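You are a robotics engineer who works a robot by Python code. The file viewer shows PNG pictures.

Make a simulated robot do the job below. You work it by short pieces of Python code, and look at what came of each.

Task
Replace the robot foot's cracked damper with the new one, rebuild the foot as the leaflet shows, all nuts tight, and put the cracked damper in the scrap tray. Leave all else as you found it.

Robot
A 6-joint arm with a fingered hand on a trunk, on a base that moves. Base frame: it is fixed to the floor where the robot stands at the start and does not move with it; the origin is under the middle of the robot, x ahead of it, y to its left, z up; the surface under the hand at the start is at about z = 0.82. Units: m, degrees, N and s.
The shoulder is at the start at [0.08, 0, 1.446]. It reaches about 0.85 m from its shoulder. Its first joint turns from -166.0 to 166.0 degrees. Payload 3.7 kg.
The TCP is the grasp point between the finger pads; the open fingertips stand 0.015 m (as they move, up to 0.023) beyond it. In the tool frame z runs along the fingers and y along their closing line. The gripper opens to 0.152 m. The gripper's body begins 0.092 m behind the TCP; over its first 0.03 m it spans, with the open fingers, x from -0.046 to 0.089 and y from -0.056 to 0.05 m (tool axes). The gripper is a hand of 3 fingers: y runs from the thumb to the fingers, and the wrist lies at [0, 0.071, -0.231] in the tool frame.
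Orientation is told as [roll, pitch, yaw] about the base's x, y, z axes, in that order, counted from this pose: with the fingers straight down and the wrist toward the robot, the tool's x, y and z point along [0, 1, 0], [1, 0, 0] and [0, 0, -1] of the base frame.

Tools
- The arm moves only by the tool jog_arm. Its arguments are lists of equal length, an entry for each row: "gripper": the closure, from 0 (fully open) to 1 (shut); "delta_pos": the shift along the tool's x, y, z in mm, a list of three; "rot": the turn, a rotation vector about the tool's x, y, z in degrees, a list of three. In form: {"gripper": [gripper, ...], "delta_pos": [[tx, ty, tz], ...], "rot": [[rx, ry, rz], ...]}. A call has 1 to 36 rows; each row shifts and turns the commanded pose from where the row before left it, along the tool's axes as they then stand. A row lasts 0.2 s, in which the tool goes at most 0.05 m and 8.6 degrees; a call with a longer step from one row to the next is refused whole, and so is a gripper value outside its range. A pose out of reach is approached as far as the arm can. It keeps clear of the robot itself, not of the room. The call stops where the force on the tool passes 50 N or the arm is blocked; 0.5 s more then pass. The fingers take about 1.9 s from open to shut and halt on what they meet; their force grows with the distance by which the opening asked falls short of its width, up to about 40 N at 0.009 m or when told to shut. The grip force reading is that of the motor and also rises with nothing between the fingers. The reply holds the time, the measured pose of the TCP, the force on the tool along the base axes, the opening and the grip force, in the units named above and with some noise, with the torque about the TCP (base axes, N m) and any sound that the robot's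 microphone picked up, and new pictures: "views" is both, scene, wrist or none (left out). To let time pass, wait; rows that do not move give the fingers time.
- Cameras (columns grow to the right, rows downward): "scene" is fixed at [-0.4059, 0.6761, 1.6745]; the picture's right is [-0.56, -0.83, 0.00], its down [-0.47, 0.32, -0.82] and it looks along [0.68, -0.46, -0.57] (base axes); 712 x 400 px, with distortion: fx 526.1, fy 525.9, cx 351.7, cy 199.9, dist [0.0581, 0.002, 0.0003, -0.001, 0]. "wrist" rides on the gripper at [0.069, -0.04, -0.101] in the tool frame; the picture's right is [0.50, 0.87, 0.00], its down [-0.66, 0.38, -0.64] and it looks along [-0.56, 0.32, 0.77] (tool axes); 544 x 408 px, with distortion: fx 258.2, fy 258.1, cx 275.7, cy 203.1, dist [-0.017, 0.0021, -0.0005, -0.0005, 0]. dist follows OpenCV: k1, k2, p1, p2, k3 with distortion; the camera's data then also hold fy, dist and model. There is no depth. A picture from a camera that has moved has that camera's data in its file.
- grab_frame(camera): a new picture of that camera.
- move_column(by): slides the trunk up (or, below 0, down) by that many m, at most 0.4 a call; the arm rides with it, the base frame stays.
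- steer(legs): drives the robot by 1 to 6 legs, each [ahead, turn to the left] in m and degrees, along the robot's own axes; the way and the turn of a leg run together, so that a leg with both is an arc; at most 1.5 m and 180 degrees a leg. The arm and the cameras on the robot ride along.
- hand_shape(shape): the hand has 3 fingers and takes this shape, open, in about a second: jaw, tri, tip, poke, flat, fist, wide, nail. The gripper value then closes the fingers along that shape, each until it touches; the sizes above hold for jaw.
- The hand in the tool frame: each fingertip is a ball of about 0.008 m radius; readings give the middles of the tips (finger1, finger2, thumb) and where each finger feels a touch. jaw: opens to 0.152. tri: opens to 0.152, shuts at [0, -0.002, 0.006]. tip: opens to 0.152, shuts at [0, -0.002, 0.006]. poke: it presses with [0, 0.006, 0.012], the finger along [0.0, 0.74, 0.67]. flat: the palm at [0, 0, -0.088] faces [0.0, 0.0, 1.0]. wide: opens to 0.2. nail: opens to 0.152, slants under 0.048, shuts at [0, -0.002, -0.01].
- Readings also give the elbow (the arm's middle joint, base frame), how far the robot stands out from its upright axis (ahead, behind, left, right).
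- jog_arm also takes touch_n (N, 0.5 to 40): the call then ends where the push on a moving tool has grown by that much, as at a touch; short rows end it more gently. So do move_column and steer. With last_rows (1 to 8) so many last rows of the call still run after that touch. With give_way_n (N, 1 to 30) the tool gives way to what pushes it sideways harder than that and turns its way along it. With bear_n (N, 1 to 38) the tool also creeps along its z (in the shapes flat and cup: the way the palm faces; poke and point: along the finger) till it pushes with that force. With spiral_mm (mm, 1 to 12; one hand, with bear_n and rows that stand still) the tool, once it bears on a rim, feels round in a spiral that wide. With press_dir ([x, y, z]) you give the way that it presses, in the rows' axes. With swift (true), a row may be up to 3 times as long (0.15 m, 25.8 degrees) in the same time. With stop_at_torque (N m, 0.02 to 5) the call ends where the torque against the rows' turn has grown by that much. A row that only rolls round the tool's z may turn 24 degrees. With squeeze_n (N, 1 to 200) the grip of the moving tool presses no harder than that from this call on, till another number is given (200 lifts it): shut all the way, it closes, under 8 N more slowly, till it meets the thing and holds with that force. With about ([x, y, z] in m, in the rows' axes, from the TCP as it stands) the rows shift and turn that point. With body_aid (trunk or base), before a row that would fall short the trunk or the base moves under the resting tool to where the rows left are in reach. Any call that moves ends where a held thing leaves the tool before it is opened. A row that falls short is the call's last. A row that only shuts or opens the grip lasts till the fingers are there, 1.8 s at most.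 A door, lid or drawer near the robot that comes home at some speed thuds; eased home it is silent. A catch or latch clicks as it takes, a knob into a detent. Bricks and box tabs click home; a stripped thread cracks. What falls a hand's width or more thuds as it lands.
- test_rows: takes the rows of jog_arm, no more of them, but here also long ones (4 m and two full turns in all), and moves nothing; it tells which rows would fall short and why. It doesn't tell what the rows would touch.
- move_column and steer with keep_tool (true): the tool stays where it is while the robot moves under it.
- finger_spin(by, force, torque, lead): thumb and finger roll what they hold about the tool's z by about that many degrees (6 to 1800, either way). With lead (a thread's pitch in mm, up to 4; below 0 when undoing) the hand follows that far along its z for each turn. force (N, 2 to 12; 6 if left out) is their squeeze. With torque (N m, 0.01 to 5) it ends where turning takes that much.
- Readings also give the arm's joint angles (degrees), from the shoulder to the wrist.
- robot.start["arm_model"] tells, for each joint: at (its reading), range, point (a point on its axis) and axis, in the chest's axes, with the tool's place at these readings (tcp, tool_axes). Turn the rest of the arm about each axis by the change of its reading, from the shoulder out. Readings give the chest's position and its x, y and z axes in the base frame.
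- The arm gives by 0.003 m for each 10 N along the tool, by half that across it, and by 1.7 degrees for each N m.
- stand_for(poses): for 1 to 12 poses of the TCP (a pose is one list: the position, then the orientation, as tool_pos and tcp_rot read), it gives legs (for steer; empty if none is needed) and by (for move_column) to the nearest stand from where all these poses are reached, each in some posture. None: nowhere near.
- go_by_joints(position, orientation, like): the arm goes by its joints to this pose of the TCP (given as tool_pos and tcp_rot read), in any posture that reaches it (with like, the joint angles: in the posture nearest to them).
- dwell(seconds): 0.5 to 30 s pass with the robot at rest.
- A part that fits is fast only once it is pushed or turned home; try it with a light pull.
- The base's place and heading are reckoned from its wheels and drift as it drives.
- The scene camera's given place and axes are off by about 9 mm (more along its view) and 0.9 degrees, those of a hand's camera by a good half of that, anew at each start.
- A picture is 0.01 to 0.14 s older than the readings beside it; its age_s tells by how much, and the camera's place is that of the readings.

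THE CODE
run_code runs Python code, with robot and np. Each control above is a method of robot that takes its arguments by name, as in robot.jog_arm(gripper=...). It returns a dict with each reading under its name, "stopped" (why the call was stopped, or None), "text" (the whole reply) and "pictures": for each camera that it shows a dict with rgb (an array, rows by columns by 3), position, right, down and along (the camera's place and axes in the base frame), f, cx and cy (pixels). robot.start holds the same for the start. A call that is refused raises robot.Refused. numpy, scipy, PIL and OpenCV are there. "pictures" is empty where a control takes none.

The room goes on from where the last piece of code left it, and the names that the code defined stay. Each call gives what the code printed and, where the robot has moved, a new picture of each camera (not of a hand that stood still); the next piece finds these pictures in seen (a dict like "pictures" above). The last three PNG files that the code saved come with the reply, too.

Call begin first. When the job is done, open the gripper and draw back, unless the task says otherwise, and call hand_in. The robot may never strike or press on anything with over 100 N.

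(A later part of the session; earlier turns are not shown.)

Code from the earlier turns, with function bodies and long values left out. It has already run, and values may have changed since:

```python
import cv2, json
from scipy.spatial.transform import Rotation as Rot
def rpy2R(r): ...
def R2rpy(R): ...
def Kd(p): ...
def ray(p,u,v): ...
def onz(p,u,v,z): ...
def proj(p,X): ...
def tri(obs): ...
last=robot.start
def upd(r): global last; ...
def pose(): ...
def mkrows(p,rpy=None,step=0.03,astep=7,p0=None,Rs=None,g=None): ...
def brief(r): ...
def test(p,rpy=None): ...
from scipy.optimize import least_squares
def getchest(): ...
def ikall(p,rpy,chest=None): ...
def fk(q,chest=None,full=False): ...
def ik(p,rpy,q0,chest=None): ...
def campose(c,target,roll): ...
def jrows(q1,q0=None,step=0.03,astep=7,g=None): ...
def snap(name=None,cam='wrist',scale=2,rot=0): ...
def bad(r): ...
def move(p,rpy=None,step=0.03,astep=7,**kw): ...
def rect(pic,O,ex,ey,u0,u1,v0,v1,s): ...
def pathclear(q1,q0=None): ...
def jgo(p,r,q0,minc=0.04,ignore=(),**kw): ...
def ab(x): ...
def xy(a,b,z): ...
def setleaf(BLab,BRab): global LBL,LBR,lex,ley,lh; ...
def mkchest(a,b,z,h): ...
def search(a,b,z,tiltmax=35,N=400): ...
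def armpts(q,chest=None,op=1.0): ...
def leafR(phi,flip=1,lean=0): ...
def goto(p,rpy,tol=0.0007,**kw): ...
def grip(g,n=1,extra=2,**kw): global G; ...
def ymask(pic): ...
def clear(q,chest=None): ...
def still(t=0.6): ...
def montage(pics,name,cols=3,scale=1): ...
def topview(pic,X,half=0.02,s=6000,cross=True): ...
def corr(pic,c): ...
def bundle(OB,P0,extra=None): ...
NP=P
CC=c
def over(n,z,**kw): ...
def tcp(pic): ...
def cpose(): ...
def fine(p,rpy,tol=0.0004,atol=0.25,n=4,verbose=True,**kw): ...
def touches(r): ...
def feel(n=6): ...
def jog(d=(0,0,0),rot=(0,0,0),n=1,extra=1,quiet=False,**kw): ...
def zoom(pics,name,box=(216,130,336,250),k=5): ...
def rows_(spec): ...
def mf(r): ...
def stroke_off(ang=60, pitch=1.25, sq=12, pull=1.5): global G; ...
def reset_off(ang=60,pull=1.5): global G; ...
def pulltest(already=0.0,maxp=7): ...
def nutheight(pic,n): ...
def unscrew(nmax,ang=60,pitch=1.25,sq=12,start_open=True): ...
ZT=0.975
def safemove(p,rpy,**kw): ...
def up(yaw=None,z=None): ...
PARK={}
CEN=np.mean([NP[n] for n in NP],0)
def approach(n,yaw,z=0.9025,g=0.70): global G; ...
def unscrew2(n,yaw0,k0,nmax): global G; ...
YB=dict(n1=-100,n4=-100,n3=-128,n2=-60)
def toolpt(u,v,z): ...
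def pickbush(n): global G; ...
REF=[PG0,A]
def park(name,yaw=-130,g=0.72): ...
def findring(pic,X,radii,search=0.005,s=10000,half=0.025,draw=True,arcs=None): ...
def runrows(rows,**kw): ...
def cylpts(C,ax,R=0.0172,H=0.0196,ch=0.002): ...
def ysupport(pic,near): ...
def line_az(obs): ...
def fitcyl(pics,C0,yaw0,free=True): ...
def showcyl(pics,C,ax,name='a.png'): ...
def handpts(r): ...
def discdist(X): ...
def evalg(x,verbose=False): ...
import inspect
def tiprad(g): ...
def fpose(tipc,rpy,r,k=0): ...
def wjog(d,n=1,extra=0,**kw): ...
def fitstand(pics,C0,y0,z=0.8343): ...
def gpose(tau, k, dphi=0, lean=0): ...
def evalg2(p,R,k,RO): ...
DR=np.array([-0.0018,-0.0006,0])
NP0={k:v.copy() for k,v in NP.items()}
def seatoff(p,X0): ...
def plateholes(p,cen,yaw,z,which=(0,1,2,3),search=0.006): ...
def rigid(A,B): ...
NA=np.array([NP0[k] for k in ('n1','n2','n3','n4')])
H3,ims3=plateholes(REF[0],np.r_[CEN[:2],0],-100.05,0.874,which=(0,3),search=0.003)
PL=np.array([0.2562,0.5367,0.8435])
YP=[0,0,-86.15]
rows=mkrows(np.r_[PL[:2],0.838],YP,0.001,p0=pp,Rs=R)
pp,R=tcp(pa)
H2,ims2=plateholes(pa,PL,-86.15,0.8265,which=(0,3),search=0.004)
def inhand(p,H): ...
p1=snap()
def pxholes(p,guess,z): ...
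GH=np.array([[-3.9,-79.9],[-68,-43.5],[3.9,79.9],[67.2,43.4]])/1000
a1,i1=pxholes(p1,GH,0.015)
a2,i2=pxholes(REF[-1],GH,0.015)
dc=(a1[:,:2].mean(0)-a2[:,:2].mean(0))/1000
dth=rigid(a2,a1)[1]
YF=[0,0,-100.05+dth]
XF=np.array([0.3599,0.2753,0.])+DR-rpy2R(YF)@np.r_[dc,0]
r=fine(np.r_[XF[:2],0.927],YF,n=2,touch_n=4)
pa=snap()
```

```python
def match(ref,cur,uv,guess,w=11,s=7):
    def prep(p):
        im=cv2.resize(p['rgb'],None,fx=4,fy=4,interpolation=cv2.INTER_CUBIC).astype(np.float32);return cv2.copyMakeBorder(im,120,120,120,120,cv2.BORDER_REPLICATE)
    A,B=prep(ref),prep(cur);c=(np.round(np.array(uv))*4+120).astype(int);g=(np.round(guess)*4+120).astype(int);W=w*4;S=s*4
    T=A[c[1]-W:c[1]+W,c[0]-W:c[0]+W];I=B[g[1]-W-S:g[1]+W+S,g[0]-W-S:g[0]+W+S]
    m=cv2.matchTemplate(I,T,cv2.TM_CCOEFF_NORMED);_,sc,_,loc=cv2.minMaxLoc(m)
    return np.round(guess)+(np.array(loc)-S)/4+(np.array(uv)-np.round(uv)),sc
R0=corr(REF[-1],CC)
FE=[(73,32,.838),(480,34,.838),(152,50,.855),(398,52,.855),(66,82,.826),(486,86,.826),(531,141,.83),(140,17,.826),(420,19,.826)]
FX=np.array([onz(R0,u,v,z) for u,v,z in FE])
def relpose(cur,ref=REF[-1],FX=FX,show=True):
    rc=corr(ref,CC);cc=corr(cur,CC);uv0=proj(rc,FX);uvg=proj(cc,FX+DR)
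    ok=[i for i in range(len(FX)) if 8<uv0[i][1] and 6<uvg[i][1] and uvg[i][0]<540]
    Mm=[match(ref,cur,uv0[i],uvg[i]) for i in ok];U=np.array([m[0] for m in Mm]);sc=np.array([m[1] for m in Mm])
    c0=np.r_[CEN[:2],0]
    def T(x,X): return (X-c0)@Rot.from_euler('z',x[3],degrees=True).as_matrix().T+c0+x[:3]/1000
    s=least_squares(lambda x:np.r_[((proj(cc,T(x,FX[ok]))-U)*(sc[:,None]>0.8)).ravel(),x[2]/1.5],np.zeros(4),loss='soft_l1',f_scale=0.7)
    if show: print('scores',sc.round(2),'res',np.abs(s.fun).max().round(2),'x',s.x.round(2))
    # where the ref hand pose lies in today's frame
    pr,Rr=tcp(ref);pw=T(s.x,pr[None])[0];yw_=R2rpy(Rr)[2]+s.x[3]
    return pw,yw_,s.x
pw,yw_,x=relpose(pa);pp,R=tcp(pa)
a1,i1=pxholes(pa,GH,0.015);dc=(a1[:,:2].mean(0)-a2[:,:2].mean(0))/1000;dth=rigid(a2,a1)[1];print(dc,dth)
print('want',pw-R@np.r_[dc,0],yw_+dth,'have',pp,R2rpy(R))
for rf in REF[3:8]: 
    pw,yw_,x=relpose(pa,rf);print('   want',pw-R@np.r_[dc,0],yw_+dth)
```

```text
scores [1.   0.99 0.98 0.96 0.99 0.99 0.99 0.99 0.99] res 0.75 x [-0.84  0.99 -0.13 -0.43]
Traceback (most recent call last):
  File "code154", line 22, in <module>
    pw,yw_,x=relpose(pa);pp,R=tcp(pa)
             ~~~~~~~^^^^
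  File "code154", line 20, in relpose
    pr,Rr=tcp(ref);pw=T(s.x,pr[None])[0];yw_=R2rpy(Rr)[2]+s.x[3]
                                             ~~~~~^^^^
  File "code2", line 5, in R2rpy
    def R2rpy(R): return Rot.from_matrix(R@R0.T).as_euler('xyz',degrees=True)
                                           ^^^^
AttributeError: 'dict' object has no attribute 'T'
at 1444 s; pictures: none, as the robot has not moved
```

```python
R0=np.array([[0,1,0],[1,0,0],[0,0,-1.]]).T
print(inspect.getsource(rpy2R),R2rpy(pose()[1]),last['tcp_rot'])
pw,yw_,x=relpose(pa);pp,R=tcp(pa)
a1,i1=pxholes(pa,GH,0.015);dc=(a1[:,:2].mean(0)-a2[:,:2].mean(0))/1000;dth=rigid(a2,a1)[1];print(dc,dth)
print('want',pw-R@np.r_[dc,0],yw_+dth,'have',pp,R2rpy(R))
for rf in REF[3:8]: 
    pw,yw_,x=relpose(pa,rf);print('   want',pw-R@np.r_[dc,0],yw_+dth)
```

```text
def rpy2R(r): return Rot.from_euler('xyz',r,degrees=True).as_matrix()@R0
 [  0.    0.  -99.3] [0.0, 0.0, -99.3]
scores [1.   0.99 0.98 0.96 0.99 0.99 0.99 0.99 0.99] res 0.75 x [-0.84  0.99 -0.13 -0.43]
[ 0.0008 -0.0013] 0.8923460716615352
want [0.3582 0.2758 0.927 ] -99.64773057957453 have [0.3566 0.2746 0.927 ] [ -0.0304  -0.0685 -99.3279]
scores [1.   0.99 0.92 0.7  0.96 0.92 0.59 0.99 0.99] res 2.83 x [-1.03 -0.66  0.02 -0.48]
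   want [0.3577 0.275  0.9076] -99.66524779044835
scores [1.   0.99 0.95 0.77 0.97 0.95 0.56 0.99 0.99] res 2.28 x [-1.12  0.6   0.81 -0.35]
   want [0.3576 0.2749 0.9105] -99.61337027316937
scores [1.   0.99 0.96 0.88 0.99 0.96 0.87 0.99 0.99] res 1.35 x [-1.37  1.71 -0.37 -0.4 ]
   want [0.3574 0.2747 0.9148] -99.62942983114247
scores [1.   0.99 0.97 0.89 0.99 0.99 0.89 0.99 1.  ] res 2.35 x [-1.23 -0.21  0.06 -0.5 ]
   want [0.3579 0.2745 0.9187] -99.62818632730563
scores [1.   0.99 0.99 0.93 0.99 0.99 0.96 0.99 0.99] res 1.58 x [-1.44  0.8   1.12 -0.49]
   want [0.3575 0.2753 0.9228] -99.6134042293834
at 1444 s; pictures: none, as the robot has not moved
```

```python
def platewant(p):
    pp,R=tcp(p);W=[];Yw=[]
    for rf in REF[3:8]:
        pw,yw_,x=relpose(p,rf,show=False);W.append(pw-R@np.r_[dc,0]);Yw.append(yw_+dth)
    W=np.mean(W,0);e=W-pp;e[2]=0;ey=np.mean(Yw)-R2rpy(R)[2];print('at',pp,'need mm',(e*1000).round(2),'yaw',round(ey,2));return e,ey
e,ey=platewant(pa)
R=pose()[1];r=jog(R.T@(e+[0,0,-0.006])*1000,rot=(0,0,-ey),n=4,extra=2,quiet=True,touch_n=3);pa=snap();e,ey=platewant(pa)
R=pose()[1];r=jog(R.T@(e*0.8+[0,0,-0.002])*1000,rot=(0,0,-ey*0.8),n=2,extra=2,quiet=True,touch_n=3);pa=snap();e,ey=platewant(pa)
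r=wjog([0,0,-0.012],n=18,touch_n=3);r=still(0.5);pb=snap();print(r['mean force'],r['ft_torque']);e,ey=platewant(pb)
```

```text
at [0.3566 0.2746 0.927 ] need mm [1.06 0.34 0.  ] yaw -0.3
at [0.3586 0.2743 0.9219] need mm [ 0.   -0.65  0.  ] yaw -0.31
at [0.3579 0.2738 0.9196] need mm [ 0.3  -0.02  0.  ] yaw 0.2
t 1450.3 pos [0.3585, 0.2743, 0.9106] rot [-0.1, -0.1, -99.8] F [1.1, 1.4, -5.2] T [-0.01, -0.02, 0.04] w 0.0515 gf 22.1 J [-17.6, 2.4, 0.0, 106.1, 26.4, -78.2, 139.1] stop stopped in row 14: the force on the tool changed by as much as was asked; the commanded pose now lies on the row's line, as far along as the tool got
   >> touch: [[0.023, 0.0131, 0.0045], [-0.0232, 0.0117, 0.0049], [0.0001, -0.0274, 0.0052]]
   >> joints allow a turn about the tool's z of: [20.0, -60.0]
   >> stopped in row 14: the force on the tool changed by as much as was asked; the commanded pose now lies on the row's line, as far along as the tool got
[2.0, 0.51, -5.5] [-0.01, -0.01, 0.03]
at [0.3585 0.2731 0.9114] need mm [-0.19  0.53  0.  ] yaw 0.17
at 1451 s; pictures: scene, wrist
```

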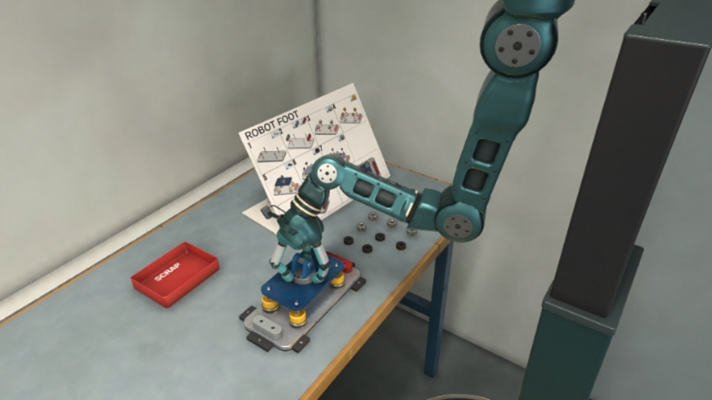

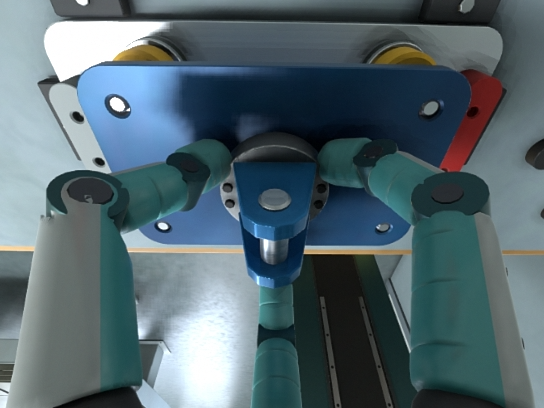

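```python
r=wjog([0.0004,0.0003,-0.014],n=16,touch_n=6);r=still(0.5);print(r['mean force'],r['ft_torque'])
f=np.array(r['mean force'])
r=wjog([f[0]*0.0002,f[1]*0.0002,-0.012],n=18,touch_n=6.5);r=still(0.5);pb=snap();print(r['mean force'],r['ft_torque'],tcp(pb)[0])
montage([pb,REF[0]],'a.png',2,scale=1.5)
```

```text
t 1454.5 pos [0.3589, 0.2735, 0.8966] rot [0.0, -0.1, -99.8] F [2.5, 0.8, -4.4] T [-0.04, -0.03, 0.07] w 0.0515 gf 21.8 J [-17.7, 2.0, 0.0, 103.7, 26.6, -75.6, 137.8] stop None
   >> touch: [[0.0227, 0.013, 0.0055], [-0.0227, 0.0122, 0.0045], [-0.0002, -0.0287, 0.0044]]
   >> joints allow a turn about the tool's z of: [20.0, -70.0]
[2.7, 0.28, -4.72] [0.01, -0.05, 0.07]
t 1458.4 pos [0.359, 0.2737, 0.8901] rot [-0.1, -0.1, -99.7] F [2.4, 1.1, -3.4] T [0.01, 0.03, 0.06] w 0.0515 gf 22.1 J [-17.6, 2.0, 0.0, 102.1, 26.9, -74.3, 137.0] stop stopped in row 14: the force on the tool changed by as much as was asked; the commanded pose now lies on the row's line, as far along as the tool got
   >> touch: [[0.0229, 0.0131, 0.0047], [-0.0233, 0.0116, 0.005], [0.0, -0.0277, 0.0055]]
   >> joints allow a turn about the tool's z of: [20.0, -70.0]
   >> stopped in row 14: the force on the tool changed by as much as was asked; the commanded pose now lies on the row's line, as far along as the tool got
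[0.5, -0.24, -4.06] [0.03, 0.04, 0.05] [0.3589 0.2733 0.8912]
at 1459 s; pictures: scene, wrist, a.png
```

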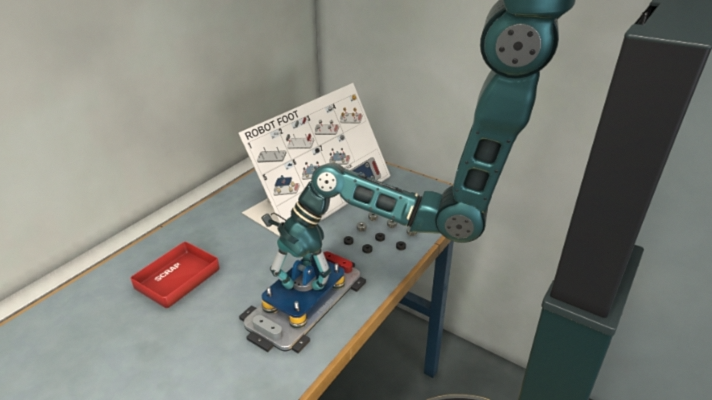

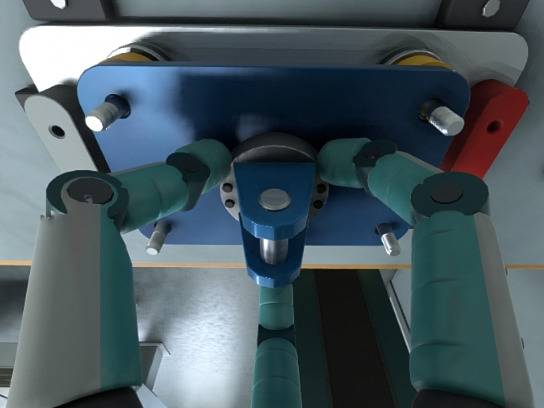

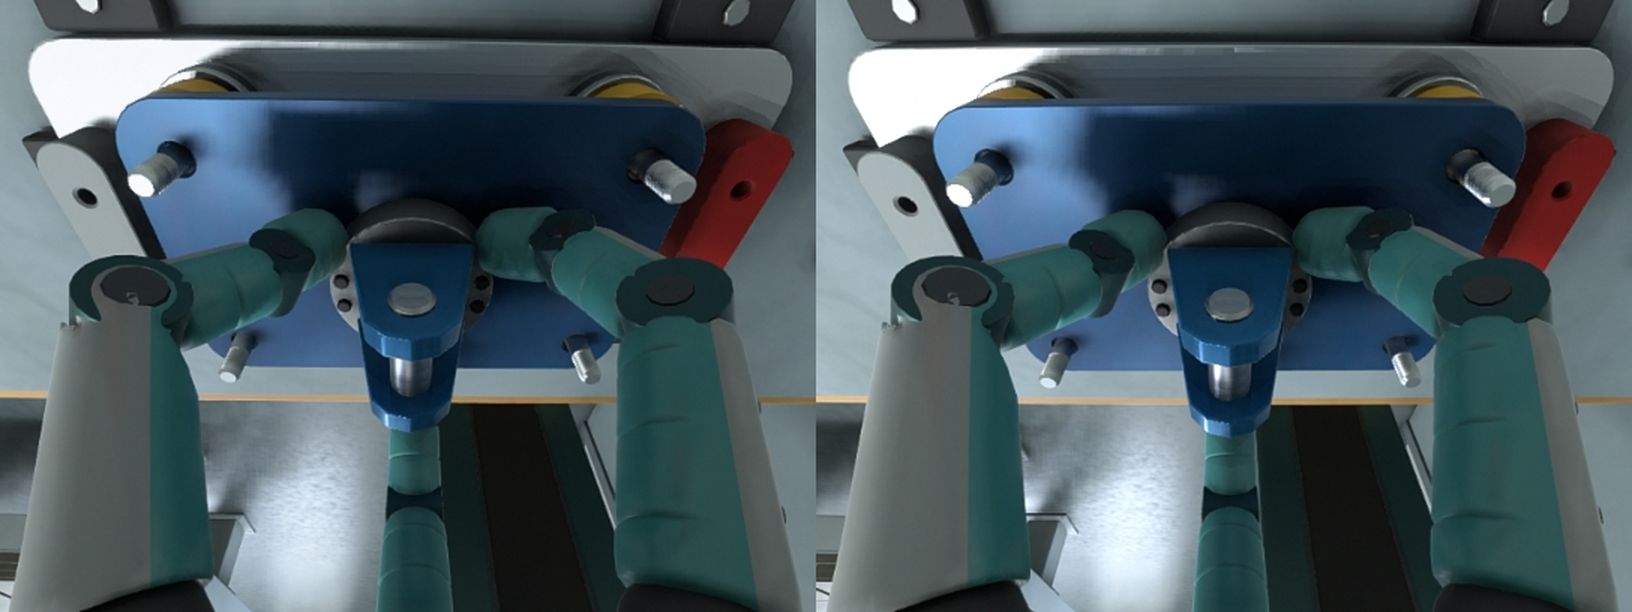

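```python
r=wjog([0,0,-0.0012],n=3,extra=3);print(mf(r))
G=0.66
r=grip(0.6,2,2);print(touches(r),mf(r))
r=wjog([0,0,0.003],n=1,extra=0,quiet=True)
r=grip(0.5,2,1)
r=wjog([0,0,0.085],n=10,extra=1,touch_n=5);still(0.5);pa=snap()
G=0.72
r=safemove(xy(0.42,-0.14,ZT),[0,0,-130],quiet=True);still(0.5);pb=snap()
montage([pa,pb],'a.png',2,scale=1.5)
print({k:(v[0].round(4)) for k,v in PARK.items()})
```

```text
t 1460.6 pos [0.3589, 0.2737, 0.89] rot [0.0, -0.1, -99.7] F [2.3, -0.2, -3.3] T [-0.01, -0.03, 0.03] w 0.0515 gf 22.1 J [-17.6, 1.9, 0.0, 102.2, 26.8, -74.2, 137.0] stop None
   >> mean force: [2.72, -0.61, -2.91]
   >> touch: [[0.023, 0.0128, 0.0047], [-0.0239, 0.0119, 0.0053], [-0.0001, -0.0283, 0.0048]]
   >> joints allow a turn about the tool's z of: [20.0, -70.0]
[ 2.72 -0.61 -2.91]
t 1462.1 pos [0.3567, 0.2734, 0.8896] rot [0.1, 0.0, -99.7] F [-0.6, 0.7, 1.0] T [-0.02, 0.0, 0.01] w 0.0583 gf 0.1 J [-17.7, 1.7, 0.0, 102.2, 26.8, -73.9, 137.0] stop None
   >> mean force: [1.22, -0.04, 0.69]
   >> touch: [[0.0297, 0.018, 0.0152], -, [-0.0006, -0.0292, 0.0047]]
   >> joints allow a turn about the tool's z of: [20.0, -70.0]
[[0.0297, 0.018, 0.0152], None, [-0.0006, -0.0292, 0.0047]] [ 1.22 -0.04  0.69]
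t 1464.1 pos [0.3582, 0.2729, 0.892] rot [0.0, 0.1, -99.7] F [-0.6, 1.1, 0.5] T [0.0, 0.01, -0.01] w 0.0754 gf 0.2 J [-17.6, 1.8, 0.0, 102.6, 26.9, -74.4, 137.1] stop None
   >> mean force: [0.31, 0.04, -0.04]
   >> joints allow a turn about the tool's z of: [20.0, -70.0]
t 1468.0 pos [0.3584, 0.2733, 0.9767] rot [0.1, 0.1, -99.7] F [0.3, -0.6, 0.1] T [-0.03, 0.01, -0.02] w 0.0754 gf 0.1 J [-17.6, 5.7, 0.0, 117.2, 25.8, -90.9, 145.3] stop None
   >> joints allow a turn about the tool's z of: [20.0, -40.0]
{'n1': array([ 0.514 , -0.0333,  0.8393]), 'n4': array([0.494 , 0.0224, 0.8386]), 'n3': array([ 0.4019, -0.075 ,  0.8383]), 'n2': array([ 0.4563, -0.0532,  0.8386]), 'b4': array([0.4159, 0.0584, 0.8352]), 'b1': array([0.4362, 0.0014, 0.8357]), 'b2': array([ 0.3794, -0.0184,  0.8361]), 'b3': array([0.4712, 0.0783, 0.836 ]), 'old': array([ 0.4729, -0.123 ,  0.8381])}
at 1471 s; pictures: scene, wrist, a.png
```

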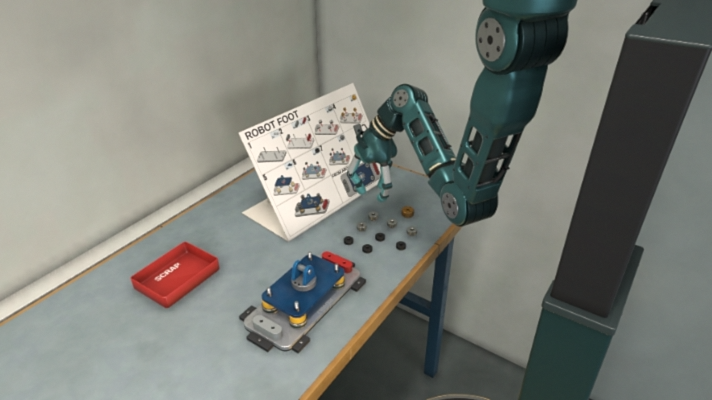

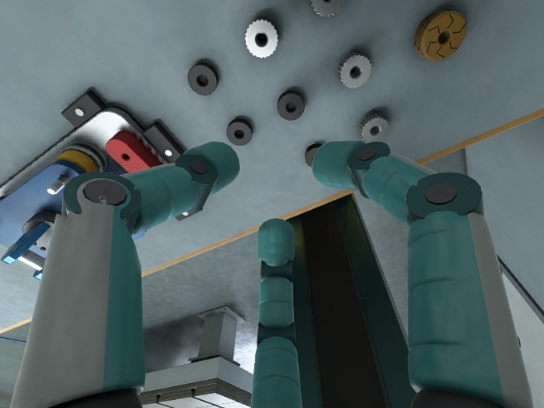

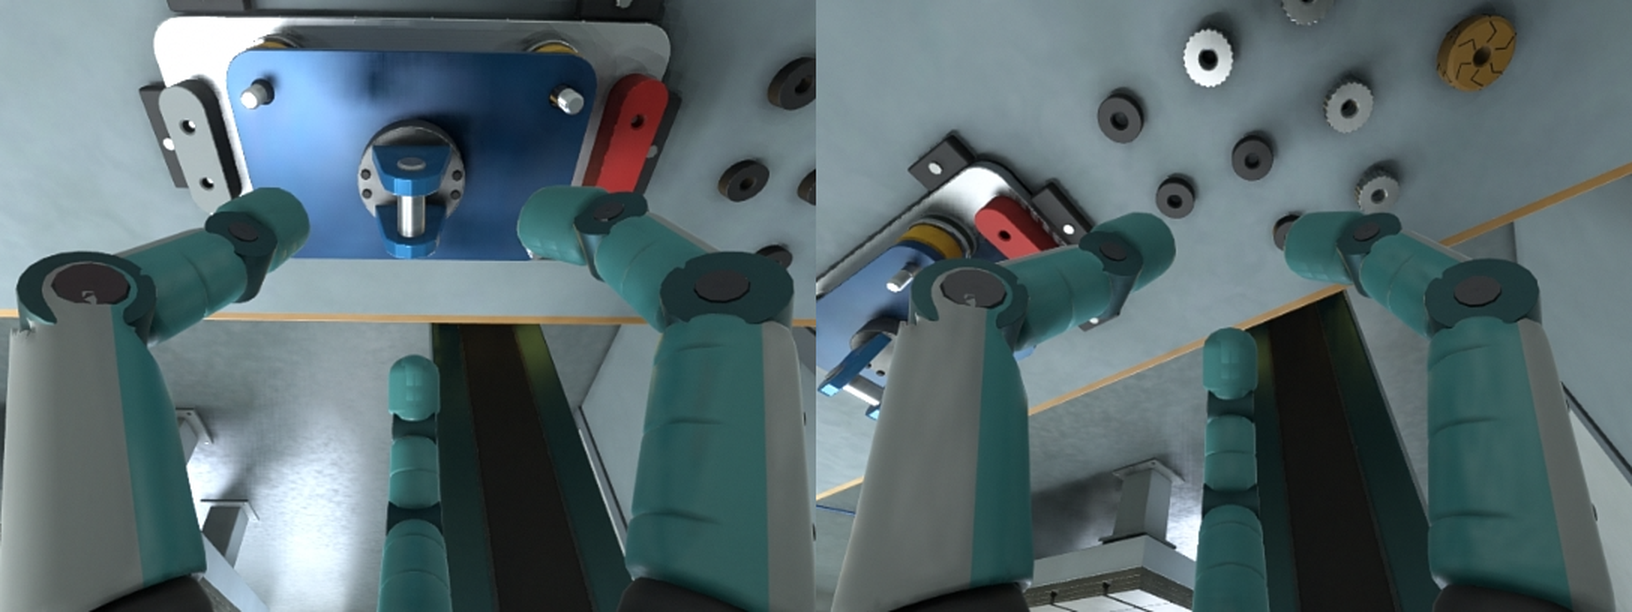

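```python
c0=np.r_[CEN[:2],0];Rz=Rot.from_euler('z',-0.44,degrees=True).as_matrix()
for k in NP: NP[k]=Rz@(NP0[k]-c0)+c0+[-0.0015,-0.0003,0]
def pickpart(name,ztop,radii,zt,sq,yaw=-130,g=0.72,touch=True):
    global G
    Yp=[0,0,yaw];X0=np.r_[PARK[name][0][:2]+[-0.003,-0.001],ztop]
    up();G=g
    safemove(np.r_[X0[:2],ZT],Yp,quiet=True)
    safemove(np.r_[X0[:2],0.875],Yp,quiet=True);still(0.5);p=snap()
    X,im=findring(corr(p,CC),X0,radii,search=0.006,half=0.024,s=8000);print('found',(X-X0)*1000)
    fine(np.r_[X[:2],0.852],Yp,n=1,touch_n=4,verbose=False);p=snap()
    X,im2=findring(corr(p,CC),X,radii,search=0.003,half=0.024,s=8000);pp,R=tcp(p);e=X-pp;print('off',(e*1000).round(1))
    wjog([e[0],e[1],(zt+0.003)-pp[2]],n=6,extra=1,quiet=True,touch_n=4)
    if touch:
        r=wjog([0,0,-0.007],n=10,quiet=True,touch_n=2.2);print('down',r['tool_pos'][2],touches(r))
    else: r=wjog([0,0,-0.003],n=2,extra=1,quiet=True,touch_n=3)
    r=grip(1.0,2,4,squeeze_n=sq)
    r=wjog([0,0,0.012],n=6,extra=1,quiet=True);p=snap();t=touches(r);print(t,r['width'])
    assert all(x is not None for x in t)
    return p,[im,im2]
def inhandpos(p,ztool,radii):
    pp,R=tcp(p);X,im=findring(corr(p,CC),pp+R@[0,0,ztool],radii,search=0.004,half=0.024,s=8000);return R.T@(X-pp),im
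def overstud(n,yaw,z):
    p,R=pose();y=R2rpy(R)[2]
    safemove(np.r_[p[:2],0.96],[0,0,y],step=0.015,quiet=True)
    safemove(np.r_[NP[n][:2],0.96],[0,0,min(yaw,-90)],step=0.02,quiet=True)
    safemove(np.r_[NP[n][:2],z],[0,0,yaw],step=0.01,quiet=True);still(0.5)
    return snap()
BR=(0.0049,0.0128)
p,ims=pickpart('b1',0.830,BR,0.836,7)
ih,im=inhandpos(p,0.006,BR);print('in hand',ih*1000);ims.append(im)
pa=overstud('n1',YB['n1'],0.945)
X,im=findring(corr(pa,CC),np.r_[NP['n1'][:2],0.874],(0.0055,),search=0.003,half=0.024,s=8000);ims.append(im);print(X-NP['n1'],X-tcp(pa)[0])
X,im=findring(corr(pa,CC),np.r_[NP['n1'][:2],0.8955],(0.0027,),search=0.003,half=0.024,s=8000);ims.append(im);print(X-NP['n1'],X-tcp(pa)[0])
montage(ims,'a.png',3)
```

```text
found [-3.125   2.8125  0.    ]
off [  0.3   0.1 -20.9]
t 1478.7 pos [0.4317, 0.0006, 0.8357] rot [0.1, 0.2, -129.7] F [0.6, 0.0, -0.4] T [-0.02, -0.02, 0.01] w 0.0432 gf 0.0 J [33.8, -1.1, 0.0, 93.7, 36.6, -75.5, 112.2] stop stopped in row 6: the force on the tool changed by as much as was asked; the commanded pose now lies on the row's line, as far along as the tool got
   >> touch: [-, -, [-0.0012, -0.0312, 0.0158]]
   >> joints allow a turn about the tool's z of: [40.0, -70.0]
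   >> stopped in row 6: the force on the tool changed by as much as was asked; the commanded pose now lies on the row's line, as far along as the tool got
down 0.8357 [None, None, [-0.0012, -0.0312, 0.0158]]
t 1480.6 pos [0.4318, 0.0007, 0.8358] rot [0.1, 0.2, -129.8] F [-0.1, 0.0, 0.9] T [0.01, -0.03, 0.04] w 0.0279 gf 6.8 J [33.8, -1.1, 0.0, 93.7, 36.6, -75.5, 112.2] stop None
   >> mean force: [0.11, 0.08, 0.68]
   >> touch: [[0.0109, 0.0058, 0.0061], [-0.0109, 0.007, 0.0063], [-0.0014, -0.0122, 0.0065]]
   >> joints allow a turn about the tool's z of: [40.0, -70.0]
[[0.0114, 0.006, 0.0061], [-0.0105, 0.0065, 0.0058], [-0.0012, -0.0131, 0.0062]] 0.0276
in hand [-2.6564  0.9132  6.0038]
[-0.0026 -0.0004 -0.0286] [-0.0024 -0.001  -0.0725]
[-0.0021 -0.0007 -0.0071] [-0.0018 -0.0013 -0.051 ]
at 1490 s; pictures: scene, wrist, a.png
```

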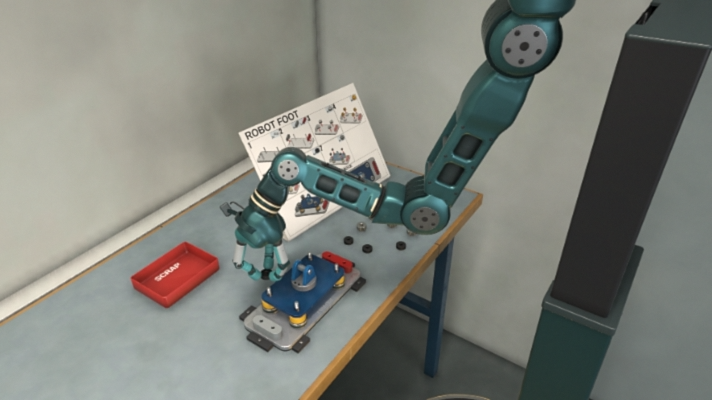

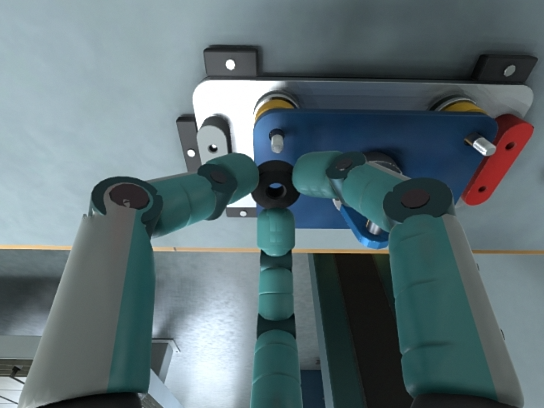

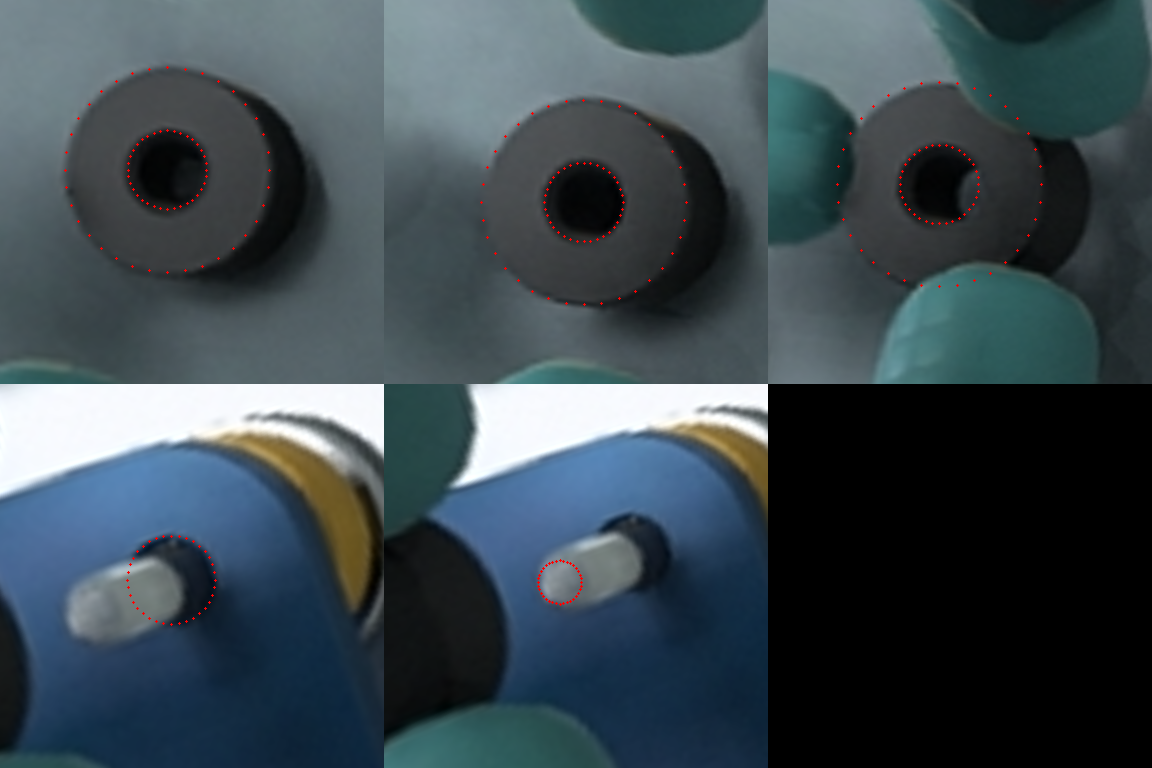

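```python
def studoff(p,n,ih,top=True):
    pp,R=tcp(p);ims=[];E=[]
    X,im=findring(corr(p,CC),np.r_[NP[n][:2]+[-0.002,-0.0007],0.874],(0.0055,),search=0.003,half=0.02,s=8000);ims.append(im);E.append(X)
    if top:
        X,im=findring(corr(p,CC),np.r_[X[:2],0.8955],(0.0027,),search=0.0015,half=0.02,s=8000);ims.append(im);E.append(X)
    E=np.array(E)-(pp+R@ih);print('stud-hole',(E[:,:2]*1000).round(1).tolist(),'z',pp[2].round(4))
    return np.r_[E[:,:2].mean(0),0],ims
e,ims=studoff(pa,'n1',ih)
r=wjog(e+[0,0,-0.02],n=5,extra=2,quiet=True);pb=snap()
e,i2=studoff(pb,'n1',ih,False);ims+=i2
r=wjog(e*0.8+[0,0,-0.009],n=4,extra=1,quiet=True,touch_n=2.5)
r=wjog([0,0,-0.014],n=18,touch_n=2.5);r=still(0.5);pc=snap();print(r['mean force'],touches(r),tcp(pc)[0])
montage(ims,'b.png',3);zoom([pb,pc],'a.png',box=(216,110,336,250),k=5)
```

```text
stud-hole [[0.4, -0.6], [0.9, -0.9]] z 0.9465
stud-hole [[-0.1, -0.3]] z 0.9249
t 1497.3 pos [0.373, 0.3539, 0.9014] rot [0.0, 0.1, -99.8] F [0.5, 0.3, -0.5] T [0.01, -0.03, 0.01] w 0.0283 gf 6.9 J [-25.9, 12.7, 0.0, 90.5, 22.7, -69.9, 144.3] stop None
   >> touch: [[0.0111, 0.0058, 0.0054], [-0.0108, 0.0062, 0.0064], [-0.0007, -0.0132, 0.0057]]
   >> joints allow a turn about the tool's z of: [20.0, -90.0]
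[-0.33, -0.28, -0.1] [[0.0105, 0.0063, 0.0059], [-0.0113, 0.0069, 0.0063], [-0.0009, -0.0134, 0.0058]] [0.3722 0.3529 0.9011]
at 1498 s; pictures: scene, wrist, b.png, a.png
```

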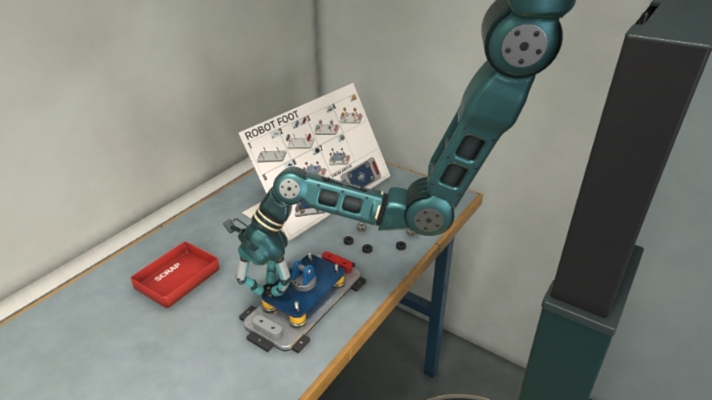

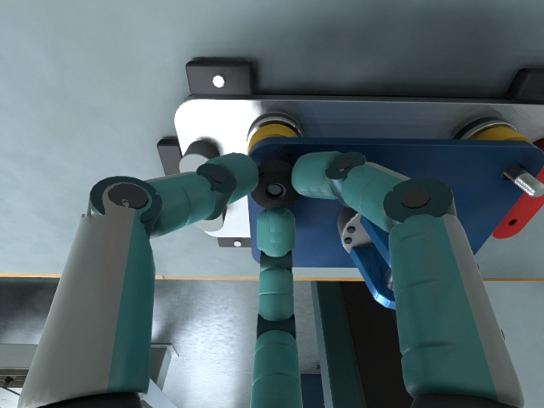

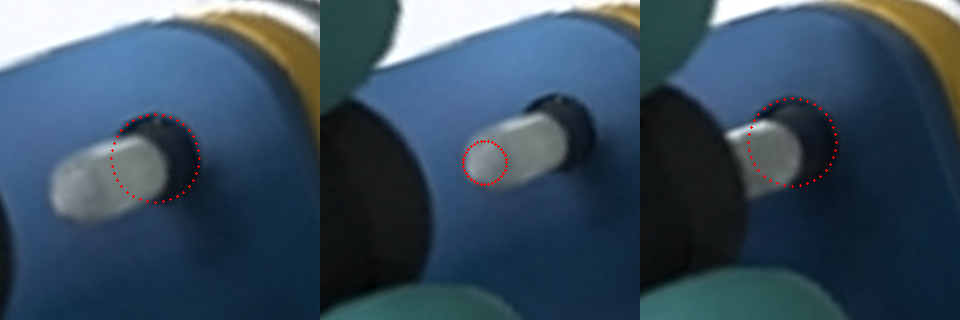

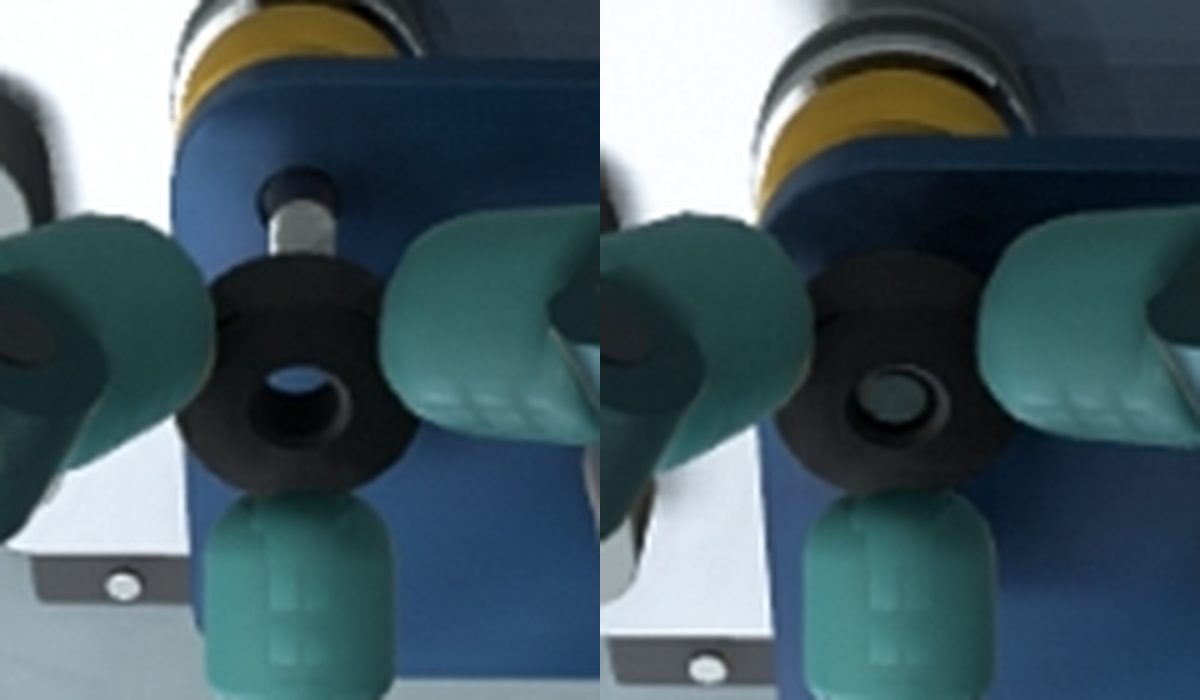

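```python
ONS={}
def finishbush(n):
    global G
    r=wjog([0,0,-0.015],n=16,touch_n=3,quiet=True);r=still(0.5);p=snap();pp,R=tcp(p);print('seated',pp,r['tool_pos'],r['mean force'],touches(r))
    assert pp[2]<0.8925
    ONS[n]=pp
    G=0.84;r=grip(0.74,2,2)
    wjog([0,0,0.04],n=6,extra=1,quiet=True,touch_n=5);return snap()
def putbush(b,n):
    p,ims=pickpart(b,0.830,BR,0.836,7)
    ih,im=inhandpos(p,0.006,BR);print('in hand',ih*1000);ims.append(im)
    pa=overstud(n,YB[n],0.945)
    ih,im=inhandpos(pa,0.006,BR);print('in hand',ih*1000);ims.append(im)
    e,i2=studoff(pa,n,ih);ims+=i2
    r=wjog(e+[0,0,0.925-tcp(pa)[0][2]],n=5,extra=2,quiet=True,touch_n=4);pb=snap()
    e,i2=studoff(pb,n,ih,False);ims+=i2
    if np.linalg.norm(e)>0.003: e=e*0
    r=wjog(e*0.8+[0,0,-0.009],n=4,extra=1,quiet=True,touch_n=2.5)
    r=wjog([0,0,-0.014],n=18,touch_n=2.5);r=still(0.5);pc=snap();print(r['mean force'],touches(r),tcp(pc)[0])
    montage([cv2.resize(i,(320,320)) for i in ims],'b.png',4);return pb,pc
q1_=finishbush('n1')
pb,pc=putbush('b4','n4')
zoom([q1_,pb,pc],'a.png',box=(216,110,336,250),k=4)
```

```text
t 1501.6 pos [0.372, 0.3538, 0.89] rot [0.0, 0.1, -99.8] F [0.3, -0.5, 1.2] T [-0.02, 0.02, 0.0] w 0.0286 gf 6.9 J [-25.9, 12.6, 0.0, 88.2, 23.0, -67.6, 143.3] stop stopped in row 16: the force on the tool changed by as much as was asked; the commanded pose now lies on the row's line, as far along as the tool got
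   >> touch: [[0.011, 0.0059, 0.006], [-0.0109, 0.0075, 0.0063], [-0.0007, -0.0134, 0.0058]]
   >> joints allow a turn about the tool's z of: [20.0, -100.0]
   >> stopped in row 16: the force on the tool changed by as much as was asked; the commanded pose now lies on the row's line, as far along as the tool got
seated [0.3719 0.3539 0.8903] [0.3721, 0.3539, 0.89] [0.48, -0.11, 1.11] [[0.0107, 0.0061, 0.0065], [-0.0111, 0.0072, 0.0062], [-0.0004, -0.0127, 0.0064]]
t 1503.7 pos [0.3721, 0.3539, 0.8897] rot [0.0, 0.1, -99.8] F [-0.1, -0.2, 0.3] T [0.03, 0.03, -0.03] w 0.0392 gf 0.0 J [-25.9, 12.6, 0.0, 88.1, 23.1, -67.6, 143.3] stop None
   >> mean force: [-0.02, 0.4, 0.56]
   >> joints allow a turn about the tool's z of: [20.0, -100.0]
found [-0.625  0.375  0.   ]
off [  1.   -0.2 -21. ]
t 1515.1 pos [0.4127, 0.0585, 0.8357] rot [-0.2, 0.0, -129.7] F [0.6, 0.0, 0.6] T [-0.03, -0.04, 0.02] w 0.0435 gf 0.1 J [22.5, -5.2, 0.0, 98.1, 33.0, -69.5, 122.2] stop stopped in row 6: the force on the tool changed by as much as was asked; the commanded pose now lies on the row's line, as far along as the tool got
   >> touch: [[0.0261, 0.0116, 0.0161], -, -]
   >> joints allow a turn about the tool's z of: [30.0, -80.0]
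   >> stopped in row 6: the force on the tool changed by as much as was asked; the commanded pose now lies on the row's line, as far along as the tool got
down 0.8357 [[0.0261, 0.0116, 0.0161], None, None]
t 1517.6 pos [0.4128, 0.0585, 0.8356] rot [-0.2, 0.0, -129.7] F [1.2, -0.1, 0.1] T [-0.02, 0.0, -0.03] w 0.028 gf 7.0 J [22.5, -5.2, 0.0, 98.0, 33.0, -69.5, 122.2] stop None
   >> mean force: [0.1, -0.01, -0.01]
   >> touch: [[0.0113, 0.0066, 0.0046], [-0.0104, 0.0051, 0.0055], [0.0005, -0.0137, 0.0044]]
   >> joints allow a turn about the tool's z of: [30.0, -80.0]
[[0.0106, 0.0069, 0.0042], [-0.0106, 0.005, 0.005], [0.0011, -0.0131, 0.0052]] 0.028
in hand [-3.0486  0.346   6.0111]
in hand [-2.4657  0.0478  5.9872]
stud-hole [[1.4, -1.1], [2.1, -0.9]] z 0.9446
stud-hole [[-1.6, -0.9]] z 0.9247
t 1532.3 pos [0.4189, 0.2201, 0.9007] rot [0.2, 0.1, -99.8] F [0.1, 0.5, -0.1] T [-0.01, 0.02, -0.04] w 0.0269 gf 6.9 J [-4.0, 5.9, 0.0, 99.7, 32.5, -81.8, 126.0] stop None
   >> touch: [[0.0109, 0.0066, 0.0063], [-0.0111, 0.0041, 0.0048], [0.0002, -0.0142, 0.0053]]
   >> joints allow a turn about the tool's z of: [40.0, -60.0]
[0.16, 0.56, -0.12] [[0.0111, 0.0071, 0.0059], [-0.0106, 0.0046, 0.0067], [0.0008, -0.0141, 0.0047]] [0.4172 0.2195 0.9019]
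at 1533 s; pictures: scene, wrist, b.png, a.png
```

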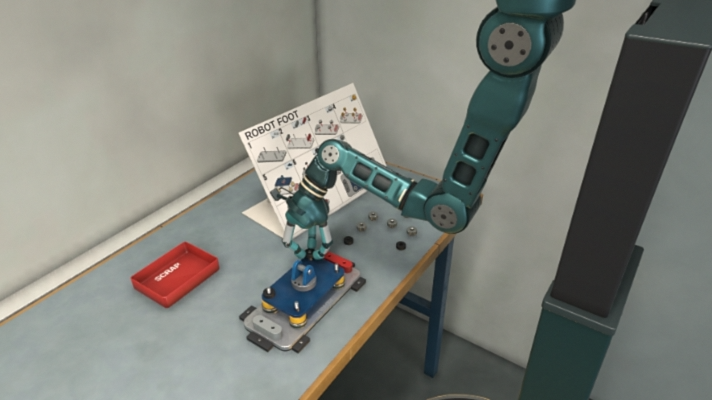

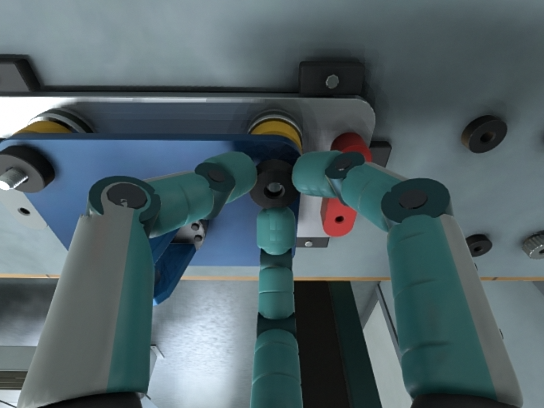

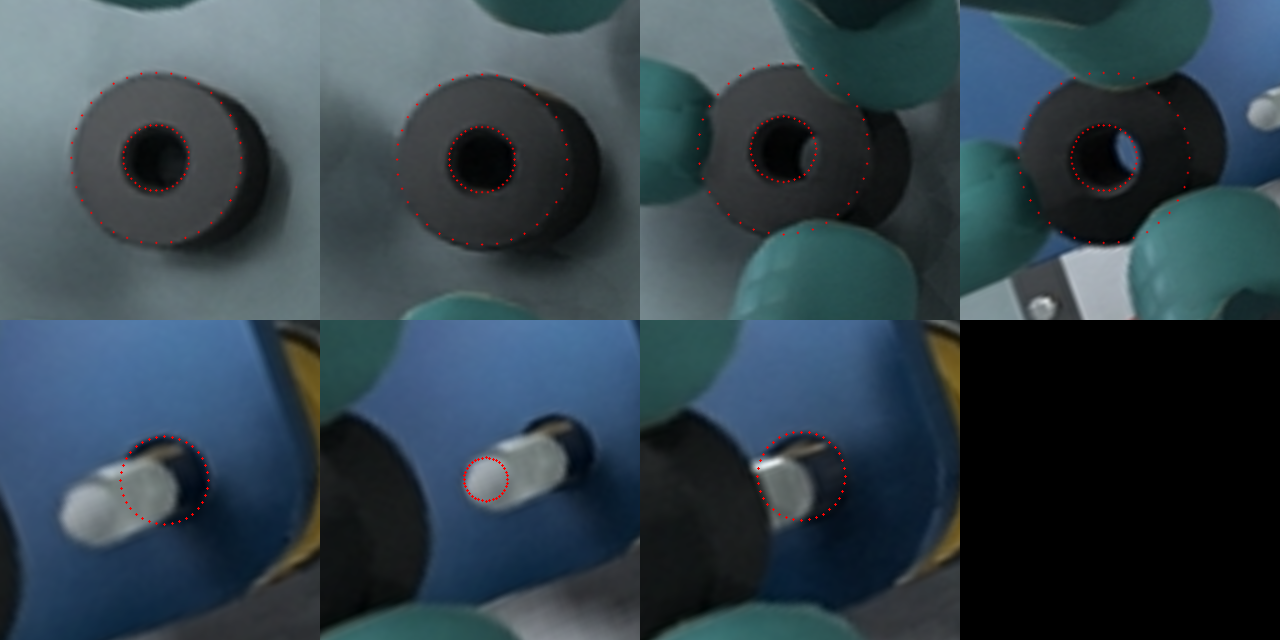

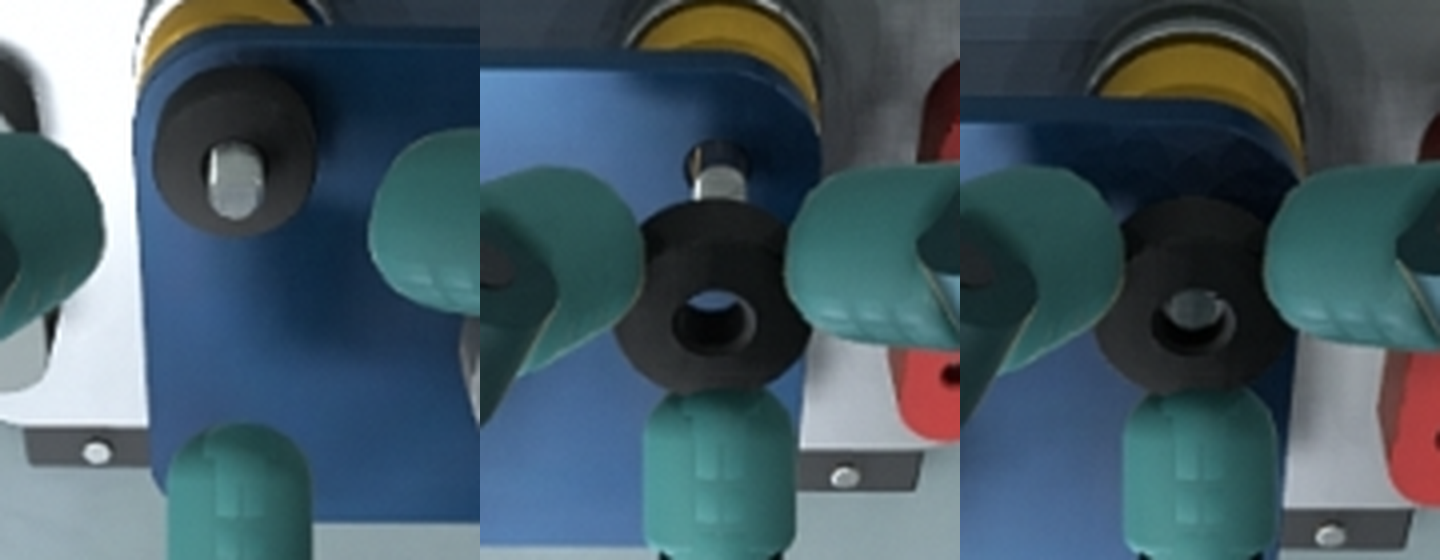

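```python
q1_=finishbush('n4')
pb,pc=putbush('b3','n3')
zoom([q1_,pb,pc],'a.png',box=(216,110,336,250),k=4)
```

```text
t 1536.7 pos [0.4179, 0.2201, 0.8878] rot [0.2, 0.1, -99.8] F [1.0, 0.4, 2.3] T [-0.01, 0.01, -0.01] w 0.0268 gf 6.6 J [-4.0, 5.8, 0.0, 97.1, 32.7, -79.5, 124.5] stop stopped in row 16: the force on the tool changed by as much as was asked; the commanded pose now lies on the row's line, as far along as the tool got
   >> touch: [[0.011, 0.0065, 0.0046], [-0.0116, 0.0047, 0.0047], [0.0009, -0.0143, 0.0052]]
   >> joints allow a turn about the tool's z of: [40.0, -60.0]
   >> stopped in row 16: the force on the tool changed by as much as was asked; the commanded pose now lies on the row's line, as far along as the tool got
seated [0.4179 0.2205 0.8895] [0.4179, 0.2201, 0.8878] [0.53, -0.26, 1.76] [[0.0109, 0.0074, 0.0045], [-0.0107, 0.005, 0.0049], [0.0007, -0.0148, 0.0054]]
t 1539.1 pos [0.4203, 0.2201, 0.8879] rot [0.2, 0.0, -99.8] F [0.4, -0.2, 0.5] T [0.03, 0.0, -0.01] w 0.0364 gf 0.1 J [-4.0, 5.7, 0.0, 97.0, 32.7, -79.4, 124.5] stop None
   >> mean force: [0.1, -0.15, 1.01]
   >> touch: [[0.0096, 0.0058, 0.0034], [-0.0105, 0.0049, 0.0035], -]
   >> joints allow a turn about the tool's z of: [40.0, -60.0]
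found [-1.375  -0.1875  0.    ]
off [  1.7  -0.3 -21.6]
t 1549.6 pos [0.4675, 0.0781, 0.8355] rot [0.3, -0.1, -130.3] F [0.6, 0.6, 1.6] T [0.01, -0.02, 0.06] w 0.043 gf 0.0 J [18.4, 3.7, 0.0, 88.2, 31.2, -66.0, 125.6] stop stopped in row 6: the force on the tool changed by as much as was asked; the commanded pose now lies on the row's line, as far along as the tool got
   >> joints allow a turn about the tool's z of: [30.0, -100.0]
   >> stopped in row 6: the force on the tool changed by as much as was asked; the commanded pose now lies on the row's line, as far along as the tool got
down 0.8355 [None, None, None]
t 1551.9 pos [0.4675, 0.0781, 0.8353] rot [0.3, -0.1, -130.3] F [-0.5, 0.4, 0.2] T [-0.01, 0.02, 0.01] w 0.0275 gf 7.2 J [18.4, 3.7, 0.0, 88.2, 31.3, -66.0, 125.5] stop None
   >> mean force: [0.0, -0.08, 0.11]
   >> touch: [[0.0097, 0.006, 0.0044], [-0.0108, 0.0053, 0.005], [0.0, -0.0137, 0.0046]]
   >> joints allow a turn about the tool's z of: [30.0, -100.0]
[[0.011, 0.0063, 0.0053], [-0.0118, 0.0065, 0.0045], [0.0002, -0.0139, 0.0058]] 0.0275
in hand [-3.3657  0.472   5.9851]
in hand [-2.6593  0.2389  6.0053]
stud-hole [[-0.0, -2.0], [0.9, -1.8]] z 0.9447
stud-hole [[-0.6, -0.5]] z 0.9252
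t 1566.3 pos [0.3476, 0.1947, 0.902] rot [-0.2, -0.2, -127.7] F [-0.1, -0.5, 0.1] T [-0.01, 0.0, -0.03] w 0.0267 gf 7.0 J [-11.4, -9.6, 0.0, 116.7, 14.1, -69.8, 158.8] stop None
   >> touch: [[0.0105, 0.0063, 0.0049], [-0.0108, 0.0058, 0.0049], [-0.0001, -0.0133, 0.0065]]
   >> joints allow a turn about the tool's z of: [10.0, -80.0]
[0.88, -0.26, 0.31] [[0.0101, 0.0066, 0.0048], [-0.0118, 0.0055, 0.0059], [0.0003, -0.0141, 0.0058]] [0.347  0.1948 0.9006]
at 1567 s; pictures: scene, wrist, b.png, a.png
```

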